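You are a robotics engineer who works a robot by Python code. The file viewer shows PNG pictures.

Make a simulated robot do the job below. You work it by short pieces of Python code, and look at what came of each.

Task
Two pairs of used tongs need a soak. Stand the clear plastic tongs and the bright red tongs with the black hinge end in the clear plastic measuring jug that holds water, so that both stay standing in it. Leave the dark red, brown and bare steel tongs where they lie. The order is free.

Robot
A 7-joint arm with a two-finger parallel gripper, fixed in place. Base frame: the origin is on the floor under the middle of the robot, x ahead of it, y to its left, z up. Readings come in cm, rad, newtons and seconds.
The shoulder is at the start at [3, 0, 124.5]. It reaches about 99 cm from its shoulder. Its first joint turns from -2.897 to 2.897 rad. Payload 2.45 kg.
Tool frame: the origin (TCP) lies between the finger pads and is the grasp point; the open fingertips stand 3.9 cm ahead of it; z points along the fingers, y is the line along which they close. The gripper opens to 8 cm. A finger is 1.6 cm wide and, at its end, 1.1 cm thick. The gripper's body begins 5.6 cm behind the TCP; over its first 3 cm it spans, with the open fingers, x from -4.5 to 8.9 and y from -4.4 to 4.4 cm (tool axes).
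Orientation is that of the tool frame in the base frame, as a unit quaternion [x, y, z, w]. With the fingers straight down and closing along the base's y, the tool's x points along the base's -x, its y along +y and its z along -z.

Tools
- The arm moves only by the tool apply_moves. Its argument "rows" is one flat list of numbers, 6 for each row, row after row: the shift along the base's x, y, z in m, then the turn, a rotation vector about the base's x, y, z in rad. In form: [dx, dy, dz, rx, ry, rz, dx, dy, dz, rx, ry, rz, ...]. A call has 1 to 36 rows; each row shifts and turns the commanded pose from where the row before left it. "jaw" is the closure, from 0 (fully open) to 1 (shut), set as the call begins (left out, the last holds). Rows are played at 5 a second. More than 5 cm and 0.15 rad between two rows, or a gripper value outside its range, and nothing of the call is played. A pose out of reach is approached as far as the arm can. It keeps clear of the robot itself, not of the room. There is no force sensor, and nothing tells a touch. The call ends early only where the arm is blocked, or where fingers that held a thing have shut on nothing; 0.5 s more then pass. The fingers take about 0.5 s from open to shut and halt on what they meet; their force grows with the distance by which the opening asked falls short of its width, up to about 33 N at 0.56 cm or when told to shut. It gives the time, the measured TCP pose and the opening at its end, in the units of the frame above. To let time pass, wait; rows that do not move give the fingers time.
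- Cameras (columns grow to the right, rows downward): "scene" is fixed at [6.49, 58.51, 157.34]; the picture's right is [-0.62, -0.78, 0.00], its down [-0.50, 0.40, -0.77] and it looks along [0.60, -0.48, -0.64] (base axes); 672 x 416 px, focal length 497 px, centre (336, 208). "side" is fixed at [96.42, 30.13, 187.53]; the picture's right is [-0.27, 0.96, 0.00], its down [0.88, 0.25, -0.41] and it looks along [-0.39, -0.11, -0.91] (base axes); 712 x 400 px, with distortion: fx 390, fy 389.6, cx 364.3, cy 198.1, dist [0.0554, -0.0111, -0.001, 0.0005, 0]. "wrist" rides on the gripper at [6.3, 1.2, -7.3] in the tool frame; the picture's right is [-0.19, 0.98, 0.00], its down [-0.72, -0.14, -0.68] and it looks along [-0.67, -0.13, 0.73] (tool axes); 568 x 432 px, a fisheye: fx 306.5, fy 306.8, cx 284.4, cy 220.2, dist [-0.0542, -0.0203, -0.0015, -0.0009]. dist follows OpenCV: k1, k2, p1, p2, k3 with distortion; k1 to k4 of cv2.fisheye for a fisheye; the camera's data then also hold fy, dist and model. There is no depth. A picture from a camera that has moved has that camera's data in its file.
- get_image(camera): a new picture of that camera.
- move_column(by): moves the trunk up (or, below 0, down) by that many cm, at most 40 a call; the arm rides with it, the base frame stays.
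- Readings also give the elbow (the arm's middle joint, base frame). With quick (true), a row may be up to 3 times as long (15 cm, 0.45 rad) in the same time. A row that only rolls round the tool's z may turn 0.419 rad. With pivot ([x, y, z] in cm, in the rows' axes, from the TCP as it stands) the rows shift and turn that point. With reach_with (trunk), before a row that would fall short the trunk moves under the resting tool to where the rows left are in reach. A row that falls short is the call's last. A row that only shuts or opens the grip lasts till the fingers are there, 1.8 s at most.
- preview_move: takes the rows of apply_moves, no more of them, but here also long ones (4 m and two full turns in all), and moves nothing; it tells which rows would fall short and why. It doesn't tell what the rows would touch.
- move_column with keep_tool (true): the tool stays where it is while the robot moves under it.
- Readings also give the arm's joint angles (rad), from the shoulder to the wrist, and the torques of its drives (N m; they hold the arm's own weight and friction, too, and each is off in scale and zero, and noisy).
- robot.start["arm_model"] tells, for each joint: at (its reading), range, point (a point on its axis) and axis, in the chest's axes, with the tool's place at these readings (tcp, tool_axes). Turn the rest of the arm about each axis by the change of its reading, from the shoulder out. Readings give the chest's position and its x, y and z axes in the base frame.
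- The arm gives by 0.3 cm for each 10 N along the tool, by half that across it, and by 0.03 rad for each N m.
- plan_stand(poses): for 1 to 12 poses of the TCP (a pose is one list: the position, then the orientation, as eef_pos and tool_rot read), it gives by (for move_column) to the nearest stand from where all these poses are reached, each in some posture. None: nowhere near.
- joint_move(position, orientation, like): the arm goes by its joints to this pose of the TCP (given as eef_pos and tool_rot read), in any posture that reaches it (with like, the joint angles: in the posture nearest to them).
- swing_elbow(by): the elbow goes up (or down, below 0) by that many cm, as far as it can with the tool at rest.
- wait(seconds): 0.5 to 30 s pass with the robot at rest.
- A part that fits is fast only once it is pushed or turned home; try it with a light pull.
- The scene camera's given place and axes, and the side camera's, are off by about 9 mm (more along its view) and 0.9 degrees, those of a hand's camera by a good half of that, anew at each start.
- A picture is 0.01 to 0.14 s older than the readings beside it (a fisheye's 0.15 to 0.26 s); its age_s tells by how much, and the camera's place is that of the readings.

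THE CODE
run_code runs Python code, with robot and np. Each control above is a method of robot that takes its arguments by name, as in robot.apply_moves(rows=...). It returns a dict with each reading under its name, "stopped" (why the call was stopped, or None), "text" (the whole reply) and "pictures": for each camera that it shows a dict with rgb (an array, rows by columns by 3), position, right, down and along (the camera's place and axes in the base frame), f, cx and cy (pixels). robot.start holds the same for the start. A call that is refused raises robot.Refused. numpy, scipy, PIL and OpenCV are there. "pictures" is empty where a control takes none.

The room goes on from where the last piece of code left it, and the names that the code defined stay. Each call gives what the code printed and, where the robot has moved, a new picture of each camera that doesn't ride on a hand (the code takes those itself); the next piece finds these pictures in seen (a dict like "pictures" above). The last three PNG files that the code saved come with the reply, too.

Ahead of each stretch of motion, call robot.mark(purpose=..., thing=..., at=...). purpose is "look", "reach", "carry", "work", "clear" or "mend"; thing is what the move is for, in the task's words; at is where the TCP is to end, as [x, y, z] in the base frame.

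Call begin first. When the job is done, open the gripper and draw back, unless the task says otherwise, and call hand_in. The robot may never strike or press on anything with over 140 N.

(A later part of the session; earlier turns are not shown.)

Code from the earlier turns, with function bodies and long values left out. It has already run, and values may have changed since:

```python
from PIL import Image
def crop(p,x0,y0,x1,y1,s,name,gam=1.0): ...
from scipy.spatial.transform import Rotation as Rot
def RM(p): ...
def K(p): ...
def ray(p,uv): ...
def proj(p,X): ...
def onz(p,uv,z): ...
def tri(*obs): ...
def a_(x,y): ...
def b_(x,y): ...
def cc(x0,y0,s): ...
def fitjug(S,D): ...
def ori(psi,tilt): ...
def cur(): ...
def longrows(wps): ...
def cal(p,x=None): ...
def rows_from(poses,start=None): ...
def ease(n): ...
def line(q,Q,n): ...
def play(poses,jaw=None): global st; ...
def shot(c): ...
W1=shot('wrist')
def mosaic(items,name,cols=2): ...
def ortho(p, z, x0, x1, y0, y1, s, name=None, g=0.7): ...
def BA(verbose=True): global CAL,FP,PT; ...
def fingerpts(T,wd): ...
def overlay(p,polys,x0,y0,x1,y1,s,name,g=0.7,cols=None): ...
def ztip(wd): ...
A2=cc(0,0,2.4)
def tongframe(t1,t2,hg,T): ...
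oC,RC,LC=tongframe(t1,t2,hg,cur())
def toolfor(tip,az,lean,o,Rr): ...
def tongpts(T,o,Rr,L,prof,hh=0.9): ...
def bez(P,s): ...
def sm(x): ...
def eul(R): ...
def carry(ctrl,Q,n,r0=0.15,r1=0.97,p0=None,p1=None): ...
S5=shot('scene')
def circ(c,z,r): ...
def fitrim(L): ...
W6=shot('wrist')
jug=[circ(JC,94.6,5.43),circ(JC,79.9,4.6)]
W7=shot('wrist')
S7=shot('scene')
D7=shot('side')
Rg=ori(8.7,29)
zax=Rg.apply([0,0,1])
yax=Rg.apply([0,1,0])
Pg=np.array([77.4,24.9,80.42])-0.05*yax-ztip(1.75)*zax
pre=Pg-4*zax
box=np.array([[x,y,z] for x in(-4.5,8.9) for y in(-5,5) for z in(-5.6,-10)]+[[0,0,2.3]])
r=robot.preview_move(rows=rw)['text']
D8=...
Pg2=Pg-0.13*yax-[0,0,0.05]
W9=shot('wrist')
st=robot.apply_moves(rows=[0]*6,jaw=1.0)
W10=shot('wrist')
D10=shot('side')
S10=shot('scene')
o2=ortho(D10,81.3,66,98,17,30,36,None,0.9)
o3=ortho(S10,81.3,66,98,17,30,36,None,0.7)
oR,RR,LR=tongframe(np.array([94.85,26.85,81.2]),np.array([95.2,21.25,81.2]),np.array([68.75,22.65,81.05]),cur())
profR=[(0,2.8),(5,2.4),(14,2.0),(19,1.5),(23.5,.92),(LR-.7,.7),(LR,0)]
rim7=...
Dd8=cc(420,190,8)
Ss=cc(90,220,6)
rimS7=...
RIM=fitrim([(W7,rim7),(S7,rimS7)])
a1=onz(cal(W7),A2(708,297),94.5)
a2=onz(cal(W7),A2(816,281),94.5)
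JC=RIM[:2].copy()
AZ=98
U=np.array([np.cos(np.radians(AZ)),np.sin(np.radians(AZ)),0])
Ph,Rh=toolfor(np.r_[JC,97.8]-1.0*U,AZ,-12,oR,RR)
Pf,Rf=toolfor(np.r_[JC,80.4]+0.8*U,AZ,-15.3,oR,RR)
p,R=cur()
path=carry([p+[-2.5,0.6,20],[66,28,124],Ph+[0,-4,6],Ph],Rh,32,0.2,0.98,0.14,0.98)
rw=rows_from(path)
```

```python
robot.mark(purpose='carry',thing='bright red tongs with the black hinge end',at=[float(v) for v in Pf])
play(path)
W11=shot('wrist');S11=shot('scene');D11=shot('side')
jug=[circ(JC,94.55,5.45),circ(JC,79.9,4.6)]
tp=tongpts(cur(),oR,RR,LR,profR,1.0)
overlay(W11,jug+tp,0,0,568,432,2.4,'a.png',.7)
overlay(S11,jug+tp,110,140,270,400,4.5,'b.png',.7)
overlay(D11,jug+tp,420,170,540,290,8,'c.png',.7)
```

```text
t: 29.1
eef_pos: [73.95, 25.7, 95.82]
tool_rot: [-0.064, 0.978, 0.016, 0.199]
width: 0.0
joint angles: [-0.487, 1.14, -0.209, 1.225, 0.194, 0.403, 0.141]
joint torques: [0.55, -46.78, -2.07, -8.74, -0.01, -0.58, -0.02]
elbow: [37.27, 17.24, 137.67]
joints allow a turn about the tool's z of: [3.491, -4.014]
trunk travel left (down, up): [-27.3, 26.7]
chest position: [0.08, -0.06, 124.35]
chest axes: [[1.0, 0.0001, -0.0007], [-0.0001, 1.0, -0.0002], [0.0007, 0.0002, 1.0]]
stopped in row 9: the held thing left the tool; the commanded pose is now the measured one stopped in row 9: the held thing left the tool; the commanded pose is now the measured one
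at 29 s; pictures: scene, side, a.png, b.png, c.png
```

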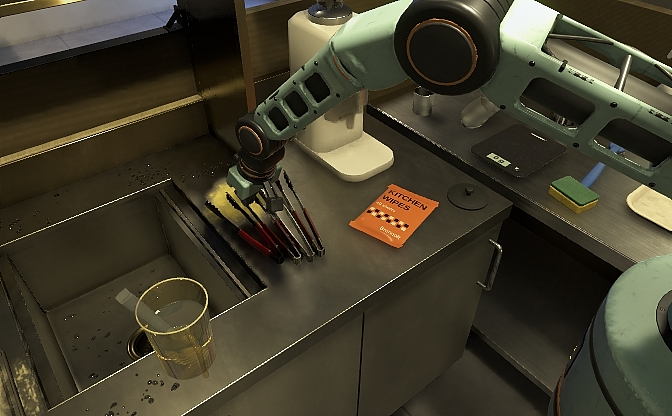

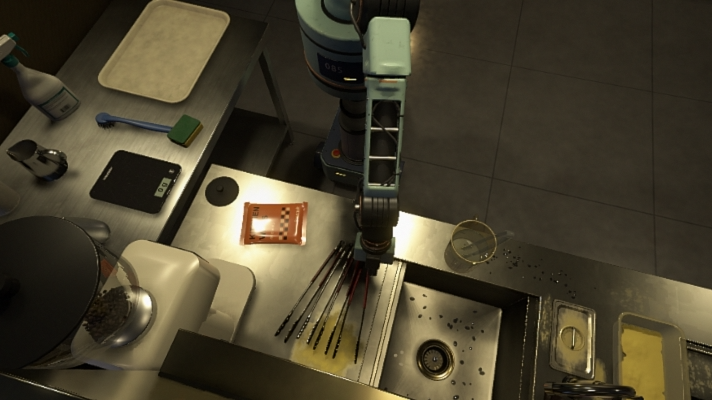

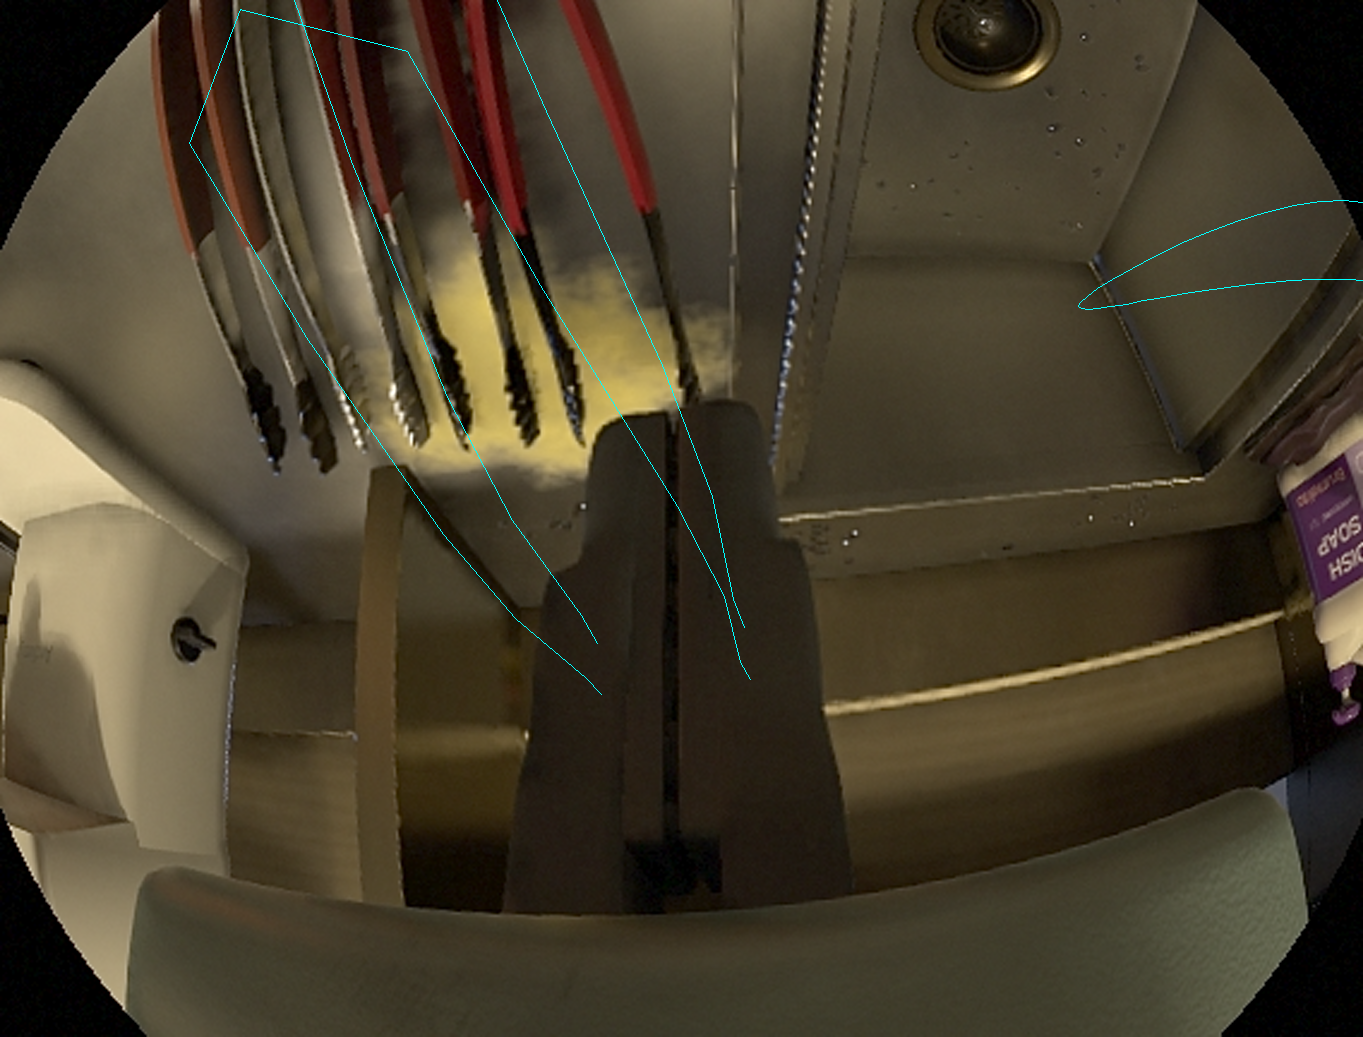

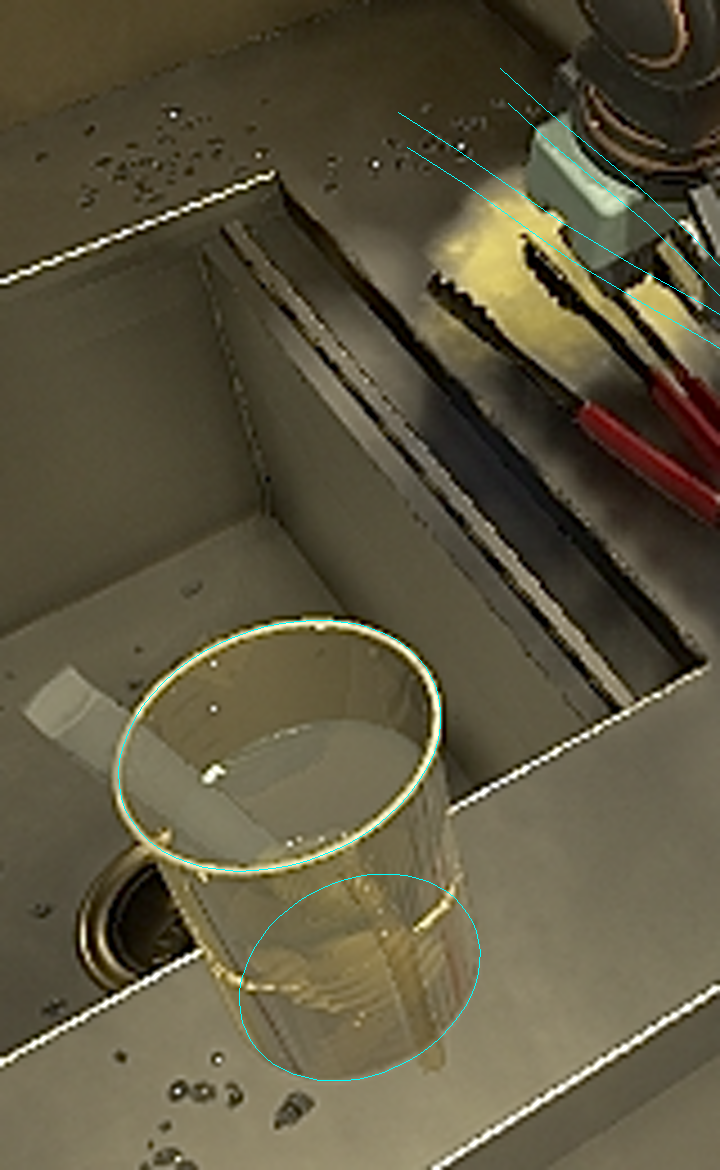

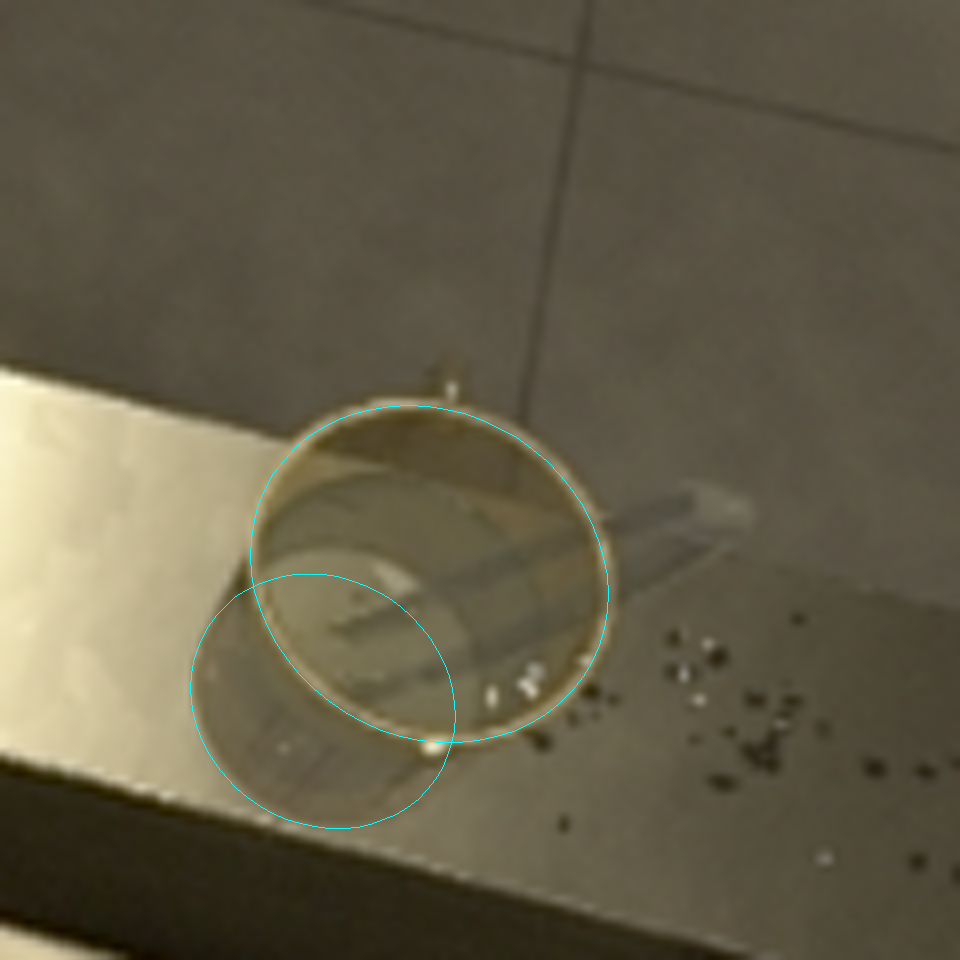

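```python
Image.fromarray(np.hstack([ortho(p,81.3,63,98,14,30,30,None,0.8) for p in (D7,D10,D11)])).save('a.png')
Image.fromarray(np.hstack([ortho(p,81.8,63,98,14,30,30,None,0.6) for p in (S5,S11,W11)])).save('b.png')
crop(W10,170,90,370,280,6,'c.png',0.45)
print(W9['age_s'],W10['age_s'])
```

```text
0.235 0.238
at 29 s; pictures: a.png, b.png, c.png
```

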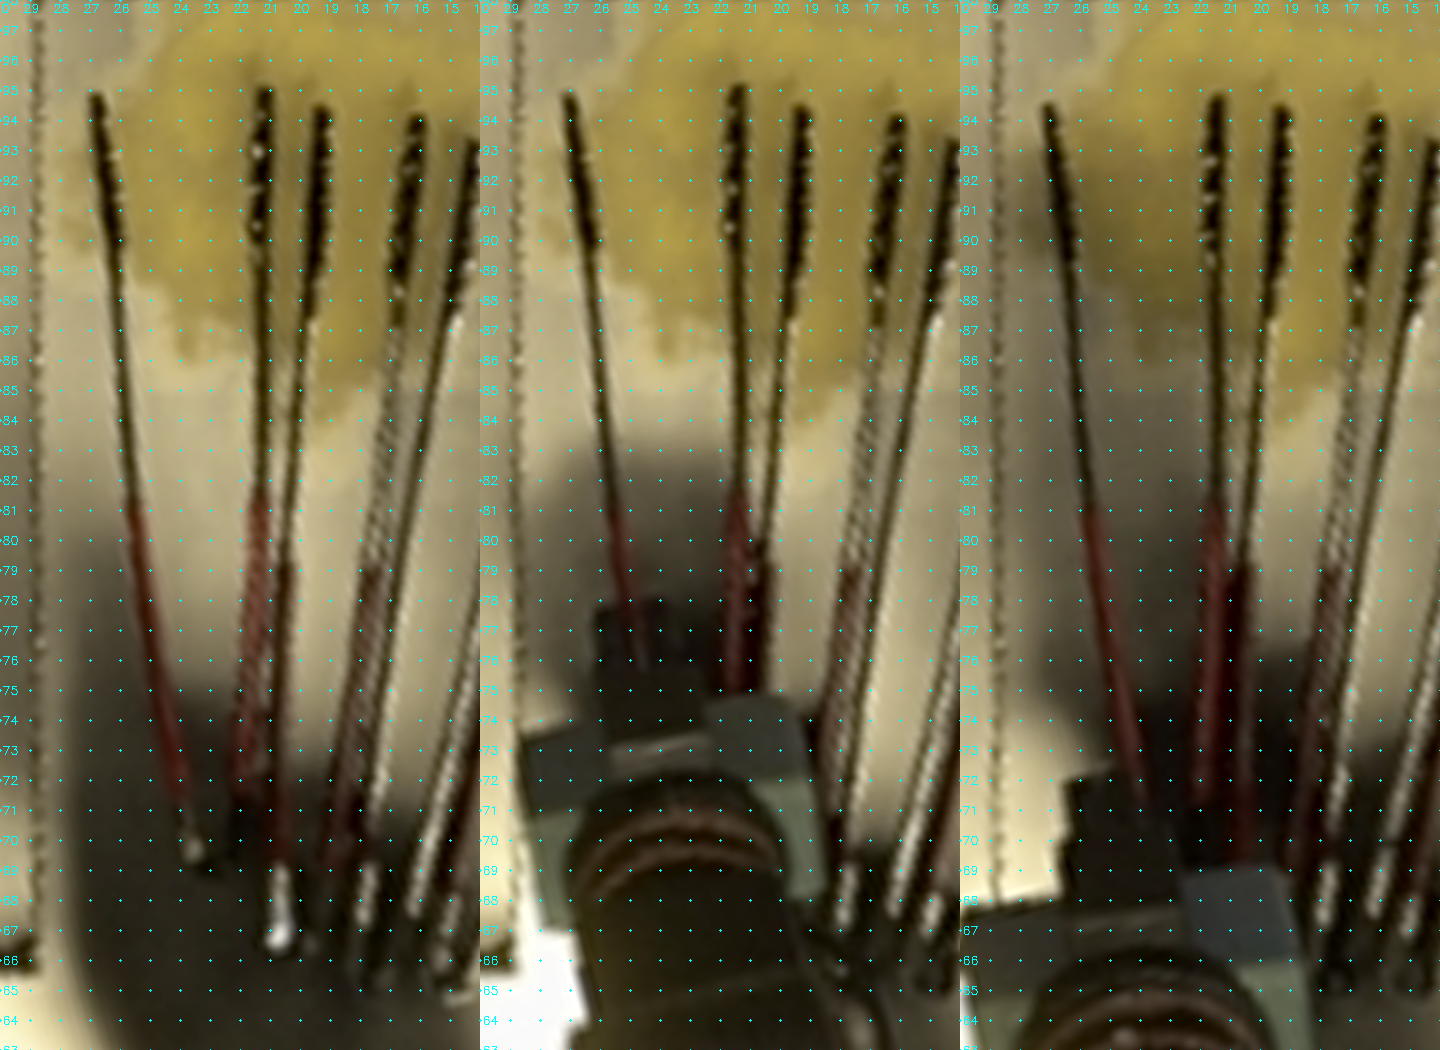

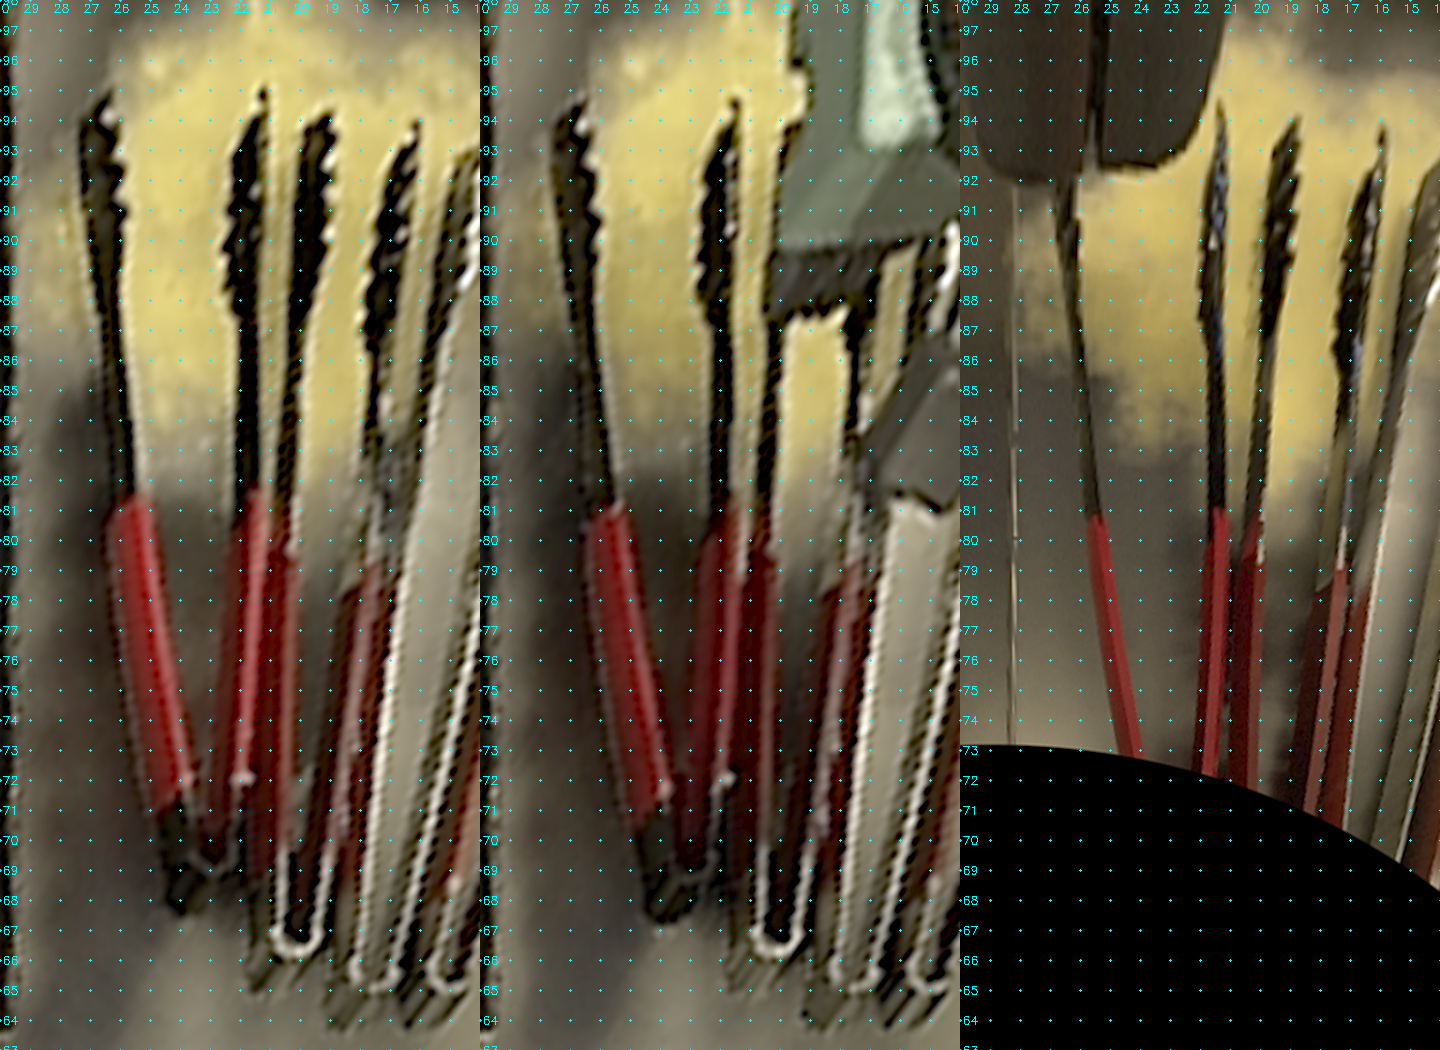

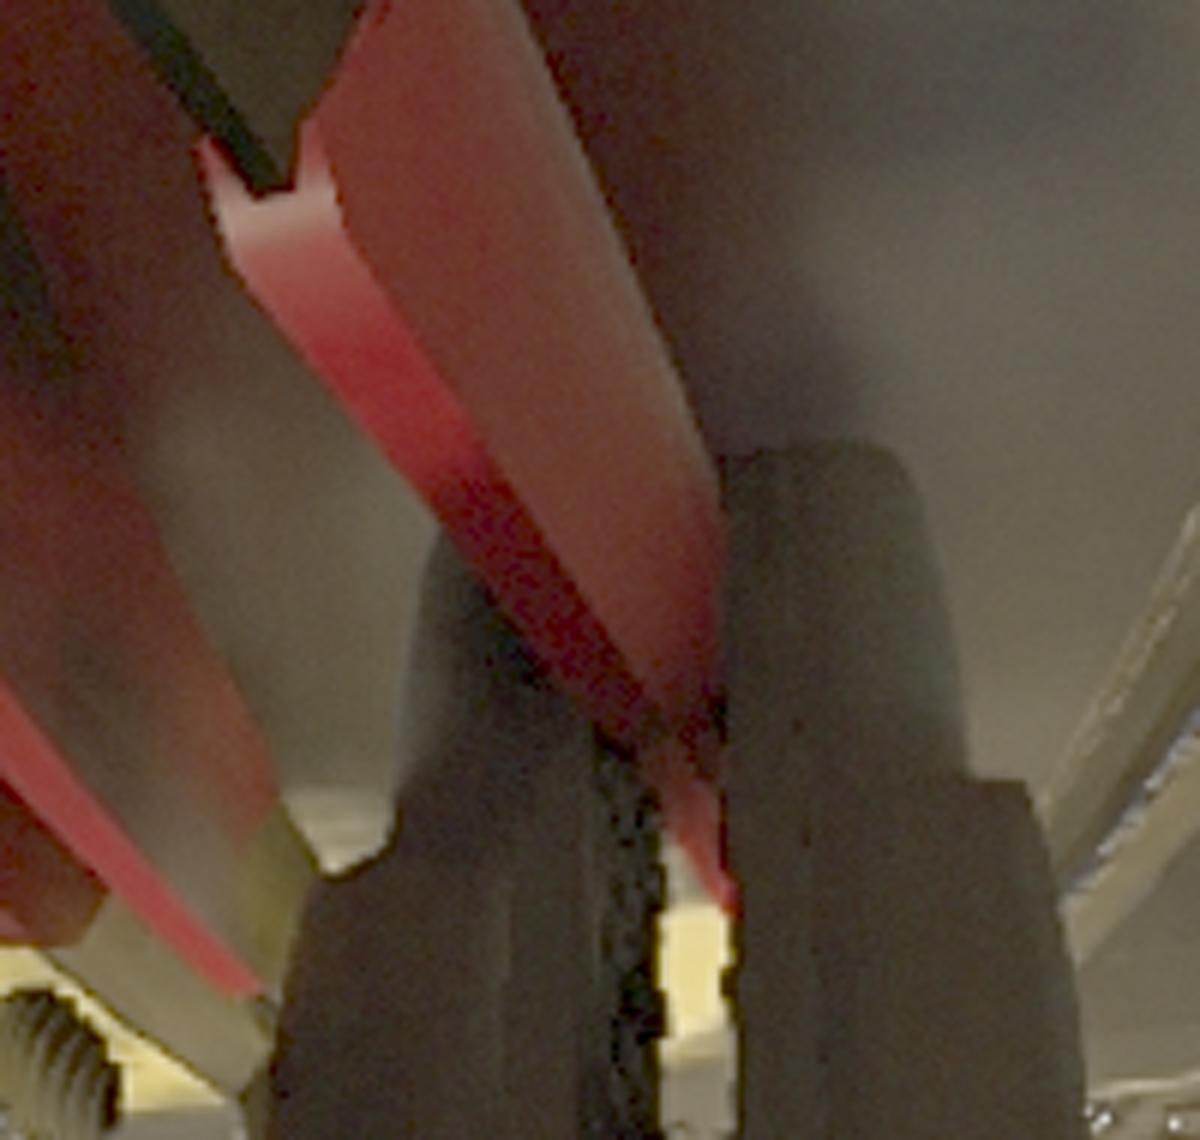

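```python
Rg=ori(9.3,29); zax=Rg.apply([0,0,1])
Pg=np.array([76.95,24.86,82.12])
robot.mark(purpose='mend',thing='bright red tongs with the black hinge end',at=[float(v) for v in Pg])
path=carry([Pg-6*zax,Pg],Rg,11,0.0,0.75)
play(path,jaw=0.79)
W12=shot('wrist')
crop(W12,0,0,568,432,2,'a.png',0.6)
```

```text
t: 31.7
eef_pos: [77.02, 24.81, 82.14]
tool_rot: [-0.08, 0.965, 0.02, 0.248]
width: 1.66
joint angles: [-0.436, 1.454, -0.187, 0.977, 0.187, 0.232, 0.124]
joint torques: [0.54, -49.04, -1.75, -8.06, 0.03, -0.94, -0.1]
elbow: [40.12, 16.59, 125.21]
joints allow a turn about the tool's z of: [3.491, -4.014]
trunk travel left (down, up): [-27.3, 26.7]
chest position: [0.04, -0.07, 124.35]
chest axes: [[1.0, 0.0001, -0.0003], [-0.0001, 1.0, -0.0001], [0.0003, 0.0001, 1.0]] None
at 32 s; pictures: scene, side, a.png
```

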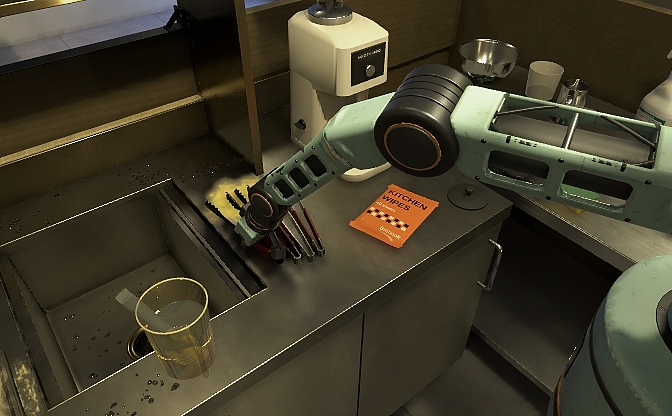

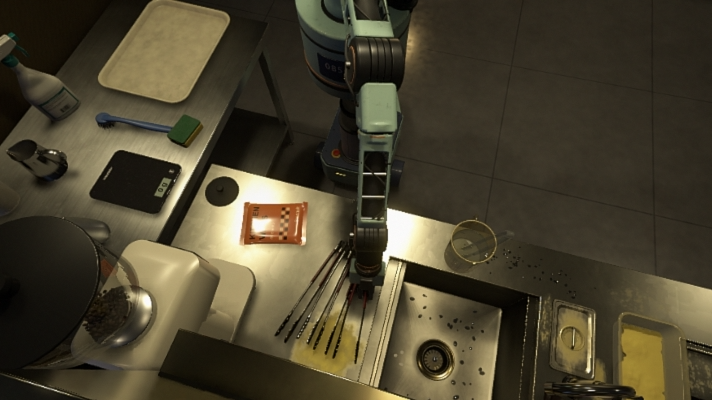

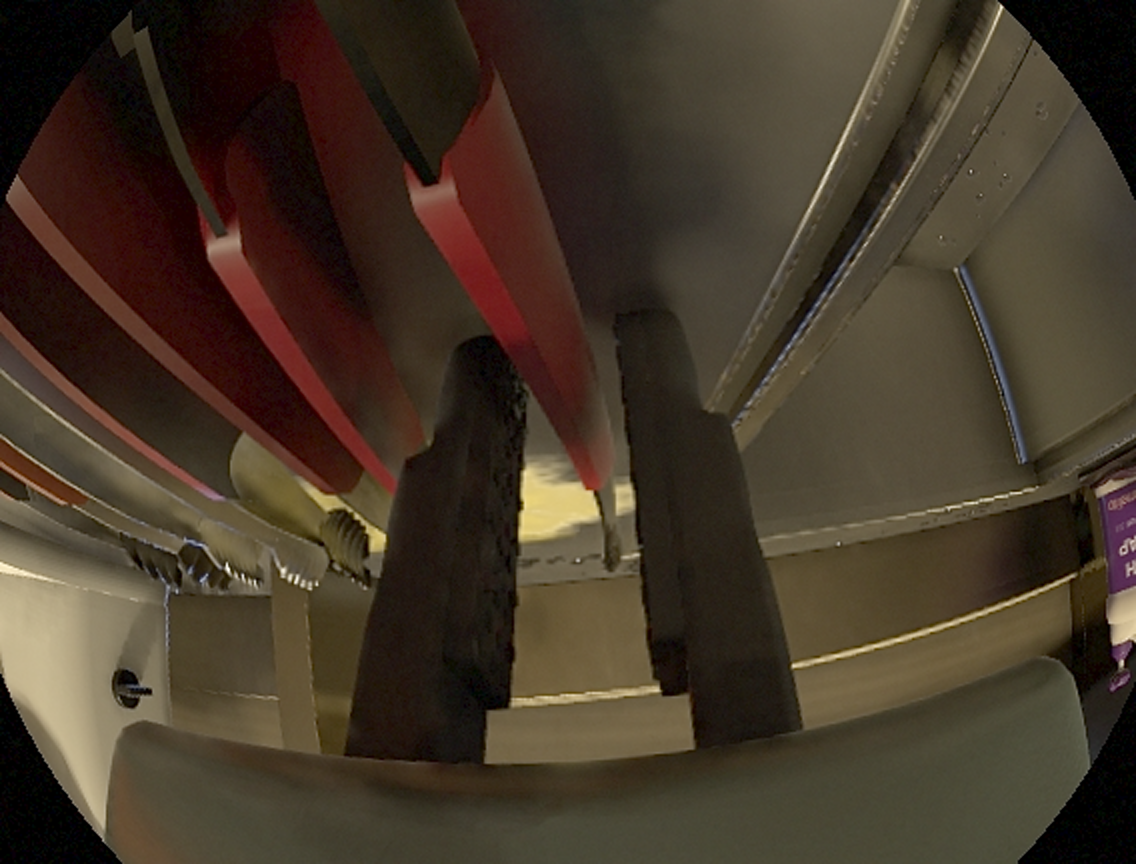

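```python
st=robot.apply_moves(rows=[0]*12,jaw=1.0);print(st['text'],st['stopped'])
W13=shot('wrist');D13=shot('side');S13=shot('scene')
oR,RR,LR=tongframe(np.array([94.5,26.95,81.2]),np.array([94.85,21.35,81.2]),np.array([68.4,22.7,81.15]),cur())
p,R=cur();tip0=p+R.apply(oR);side=(R*RR).apply([0,-1,0]);print(side)
Rgr=R
poses=[]
for s in ease(7):
    Q=Rot.from_rotvec(side*np.radians(8)*s)*R
    poses.append((tip0+np.array([-1.5,0.3,0.8])*s-Q.apply(oR),Q))
robot.mark(purpose='carry',thing='bright red tongs with the black hinge end',at=[62.4,43.3,97.2])
play(poses)
W14=shot('wrist');D14=shot('side');S14=shot('scene')
crop(W13,0,0,568,432,2,'a.png',0.6);crop(W14,0,0,568,432,2,'b.png',0.6)
mosaic([(S13,190,160,110,110,6,.7),(S14,190,160,110,110,6,.7)],'c.png')
```

```text
t: 32.6
eef_pos: [77.08, 24.87, 81.96]
tool_rot: [-0.08, 0.966, 0.02, 0.247]
width: 0.45
joint angles: [-0.436, 1.456, -0.188, 0.974, 0.188, 0.234, 0.124]
joint torques: [0.48, -49.15, -1.48, -8.87, 0.01, -0.84, -0.12]
elbow: [40.1, 16.5, 125.44]
joints allow a turn about the tool's z of: [3.491, -4.014]
trunk travel left (down, up): [-27.3, 26.7]
chest position: [0.05, -0.06, 124.35]
chest axes: [[1.0, 0.0001, -0.0004], [-0.0001, 1.0, -0.0001], [0.0004, 0.0001, 1.0]] None
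[-0.055  0.998 -0.   ]
t: 34.5
eef_pos: [75.65, 25.22, 85.3]
tool_rot: [-0.08, 0.98, 0.022, 0.181]
width: 0.45
joint angles: [-0.422, 1.384, -0.157, 0.986, 0.183, 0.421, 0.106]
joint torques: [0.26, -50.53, -1.63, -8.68, 0.01, -0.93, -0.07]
elbow: [40.28, 16.03, 128.02]
joints allow a turn about the tool's z of: [3.316, -3.84]
trunk travel left (down, up): [-27.3, 26.7]
chest position: [0.04, -0.06, 124.35]
chest axes: [[1.0, 0.0001, -0.0003], [-0.0001, 1.0, -0.0002], [0.0003, 0.0002, 1.0]] None
at 34 s; pictures: scene, side, a.png, b.png, c.png
```

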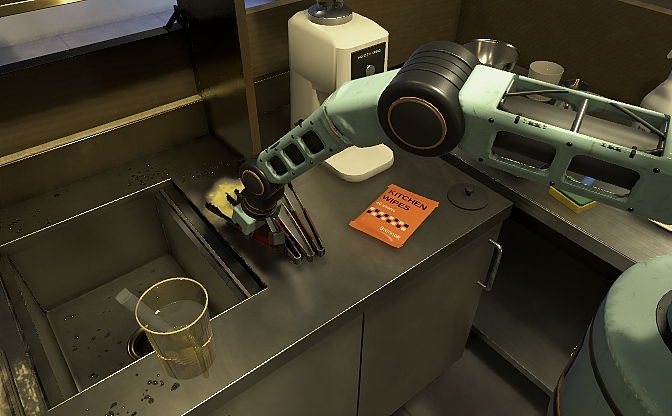

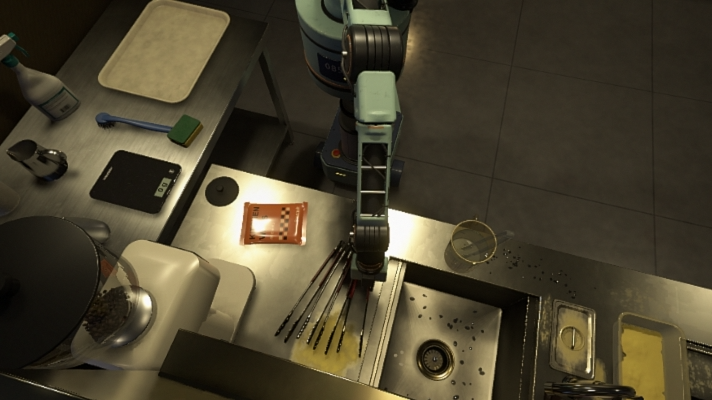

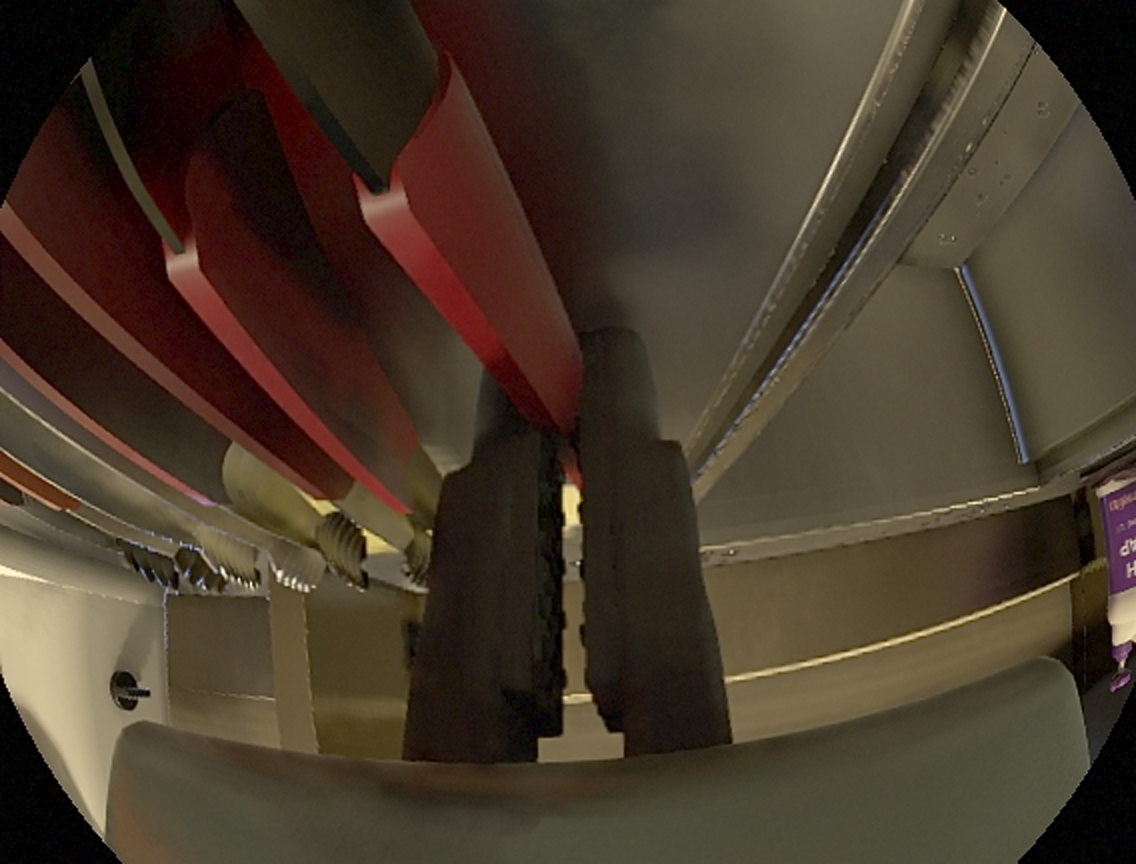

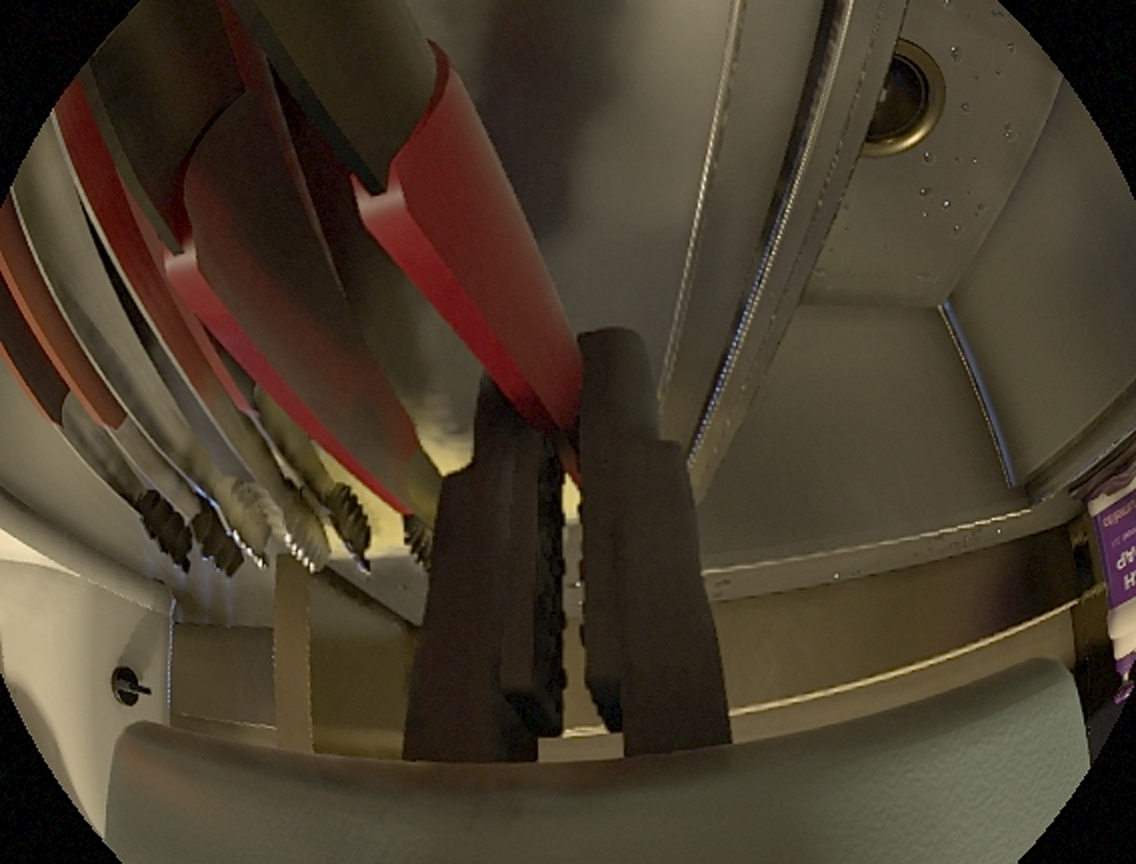

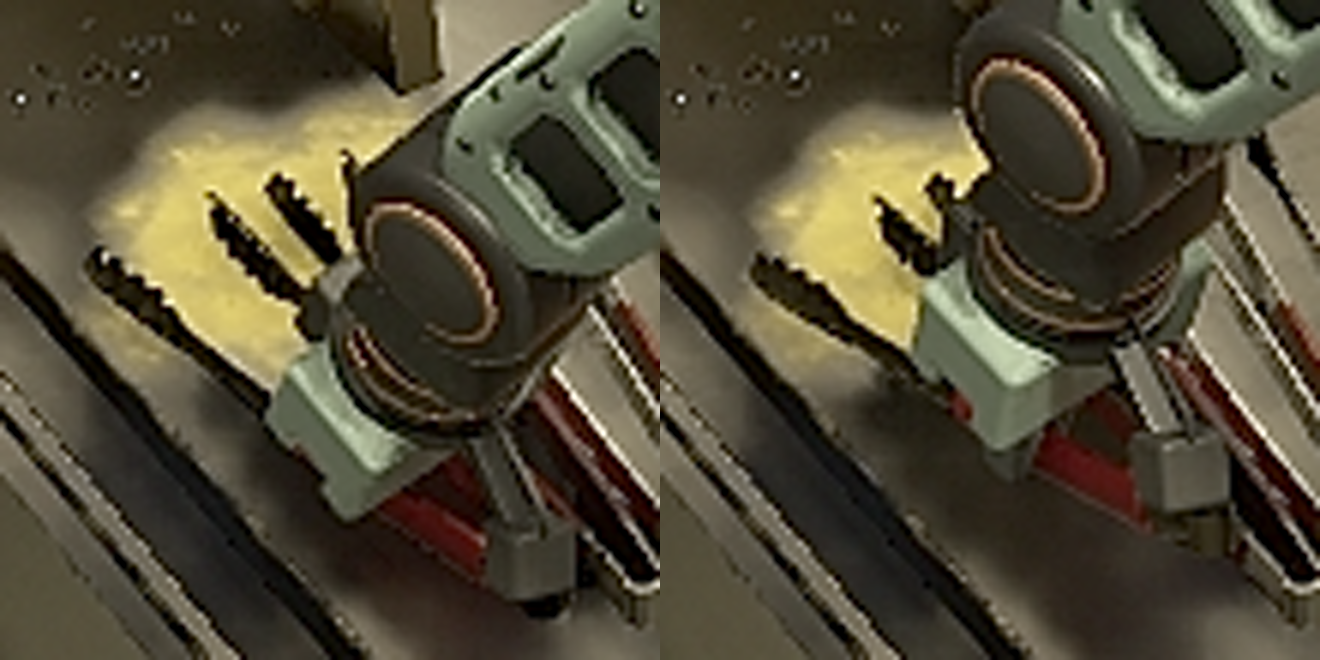

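```python
ortho(D13,81.2,76,98,17,30,36,'a.png',0.9)
Ph,Rh=toolfor(np.r_[JC,97.8]-1.0*U,AZ,-12,oR,RR);Pf,Rf=toolfor(np.r_[JC,80.4]+0.8*U,AZ,-15.3,oR,RR)
print(Ph,Pf)
p,R=cur()
path=carry([p+[-9,0.8,14],[62,28,122],Ph+[0,-5,5],Ph],Rh,32,0.12,1.0,0.0,0.9)
for q,Q in path: print(q,q+Q.apply(oR),np.degrees(eul(Q)),round(np.linalg.norm(q+Q.apply([0,0,-20.4])-[3,0,124.4]),1))
rw=rows_from(path);print(np.linalg.norm(np.reshape(rw,(-1,6))[:,3:],axis=1).max())
print(robot.preview_move(rows=rw+[float(v) for v in np.r_[(Pf-Ph)/100,(Rf*Rh.inv()).as_rotvec()]]+[0.01,-.08,.03,0,0,0])['text'])
```

```text
[ 62.588  42.844 114.779] [62.472 43.666 97.097]
[75.547 25.229 85.461] [92.864 24.517 82.251] [  9.173 -20.664   0.869] 72.4
[75.249 25.257 85.935] [92.51  24.535 82.441] [  9.173 -19.705   0.869] 72.3
[74.776 25.304 86.714] [91.939 24.566 82.767] [  9.173 -18.164   0.869] 72.2
[74.152 25.373 87.792] [91.162 24.609 83.238] [  9.166 -16.089   0.871] 72.0
[73.401 25.468 89.162] [90.188 24.581 83.861] [  8.814 -13.525   0.968] 71.8
[72.552 25.595 90.811] [89.024 24.453 84.641] [  7.958 -10.521   1.203] 71.7
[71.633 25.764 92.716] [87.678 24.254 85.578] [ 6.638 -7.122  1.566] 71.6
[70.672 25.983 94.845] [86.16  24.019 86.664] [ 4.892 -3.377  2.047] 71.7
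[69.695 26.265 97.151] [84.481 23.789 87.881] [2.76  0.67  2.633] 71.9
[68.729 26.62  99.58 ] [82.654 23.612 89.2  ] [0.28  4.969 3.315] 72.3
[ 67.797  27.06  102.067] [80.699 23.538 90.587] [-2.509  9.475  4.083] 72.7
[ 66.918  27.594 104.544] [78.644 23.618 91.999] [-5.567 14.14   4.924] 73.2
[ 66.108  28.227 106.94 ] [76.522 23.899 93.394] [-8.856 18.919  5.829] 73.7
[ 65.38   28.961 109.19 ] [74.373 24.417 94.728] [-12.337  23.762   6.786] 74.2
[ 64.743  29.795 111.234] [72.242 25.199 95.96 ] [-15.971  28.625   7.786] 74.6
[ 64.199  30.72  113.025] [70.178 26.254 97.056] [-19.718  33.459   8.817] 74.8
[ 63.749  31.724 114.527] [68.226 27.577 97.991] [-23.54   38.219   9.869] 74.8
[ 63.388  32.791 115.722] [66.432 29.142 98.748] [-27.398  42.856  10.93 ] 74.6
[ 63.11   33.898 116.606] [64.83  30.908 99.321] [-31.253  47.324  11.99 ] 74.2
[ 62.905  35.022 117.191] [63.448 32.821 99.712] [-35.066  51.577  13.039] 73.7
[ 62.762  36.138 117.503] [62.301 34.817 99.933] [-38.798  55.567  14.066] 72.9
[ 62.669  37.22  117.577] [ 61.39   36.827 100.002] [-42.41   59.247  15.06 ] 72.1
[ 62.614  38.245 117.458] [60.708 38.782 99.943] [-45.862  62.57   16.01 ] 71.2
[ 62.586  39.192 117.192] [60.236 40.617 99.782] [-49.117  65.49   16.905] 70.2
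[ 62.576  40.044 116.83 ] [59.948 42.275 99.544] [-52.135  67.96   17.735] 69.3
[ 62.575  40.789 116.417] [59.815 43.708 99.255] [-54.877  69.932  18.49 ] 68.5
[ 62.579  41.421 115.996] [59.806 44.878 98.936] [-57.304  71.36   19.157] 67.7
[ 62.583  41.935 115.601] [59.891 45.756 98.606] [-59.377  72.197  19.728] 67.0
[ 62.586  42.333 115.262] [60.043 46.326 98.284] [-61.057  72.409  20.19 ] 66.4
[ 62.587  42.616 115.002] [60.182 46.692 98.023] [-62.305  72.409  20.533] 66.0
[ 62.588  42.786 114.836] [60.27  46.912 97.857] [-63.083  72.409  20.747] 65.8
[ 62.588  42.844 114.779] [60.3   46.986 97.8  ] [-63.351  72.409  20.821] 65.7
0.11453465187325805
every row is in reach
at 34 s; pictures: scene, side, a.png
```

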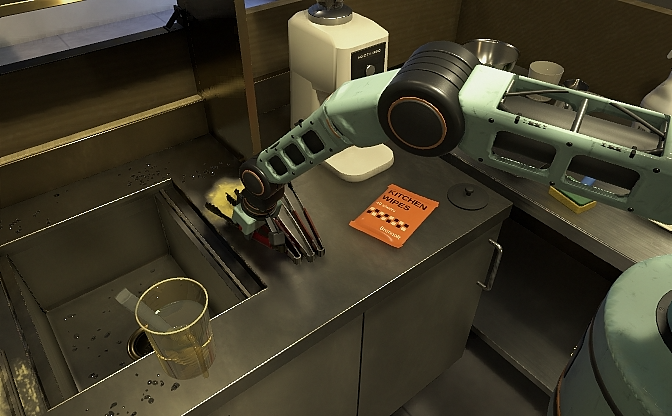

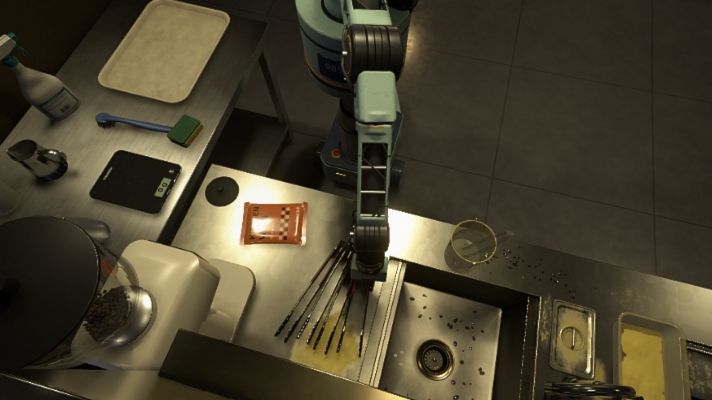

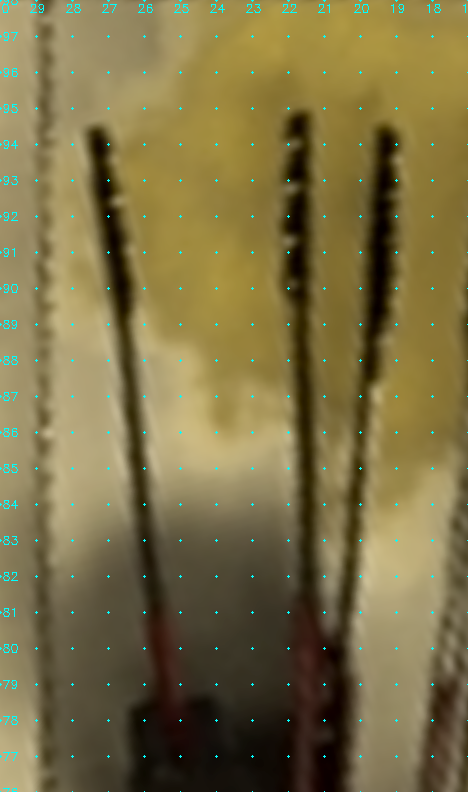

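```python
oR,RR,LR=tongframe(np.array([94.5,27.2,81.2]),np.array([94.9,21.6,81.2]),np.array([68.4,22.6,81.15]),W13['tool'])
Ph,Rh=toolfor(np.r_[JC,97.8]-1.0*U,AZ,-12,oR,RR);Pf,Rf=toolfor(np.r_[JC,80.4]+0.8*U,AZ,-15.3,oR,RR)
path=carry([p+[-9,0.8,14],[62,28,122],Ph+[0,-5,5],Ph],Rh,32,0.12,1.0,0.0,0.9)
robot.mark(purpose='carry',thing='bright red tongs with the black hinge end',at=[float(v) for v in Pf])
play(path)
W15=shot('wrist');S15=shot('scene');D15=shot('side')
tp=tongpts(cur(),oR,RR,LR,profR,1.0)
overlay(W15,jug+tp,0,0,568,432,2.4,'a.png',.7)
overlay(S15,jug+tp,110,140,270,400,4.5,'b.png',.7)
overlay(D15,jug+tp,420,170,540,290,8,'c.png',.7)
```

```text
t: 41.1
eef_pos: [62.74, 42.77, 114.83]
tool_rot: [0.51, 0.619, 0.42, -0.425]
width: 0.45
joint angles: [-0.201, 1.002, 0.274, 1.344, 1.346, 1.037, 0.791]
joint torques: [-0.12, -44.49, 2.66, -9.2, 0.72, 1.1, -0.01]
elbow: [38.05, 7.84, 142.86]
joints allow a turn about the tool's z of: [2.094, -5.061]
trunk travel left (down, up): [-27.3, 26.7]
chest position: [0.04, -0.06, 124.34]
chest axes: [[1.0, 0.0001, -0.0004], [-0.0001, 1.0, -0.0002], [0.0004, 0.0002, 1.0]] None
at 41 s; pictures: scene, side, a.png, b.png, c.png
```

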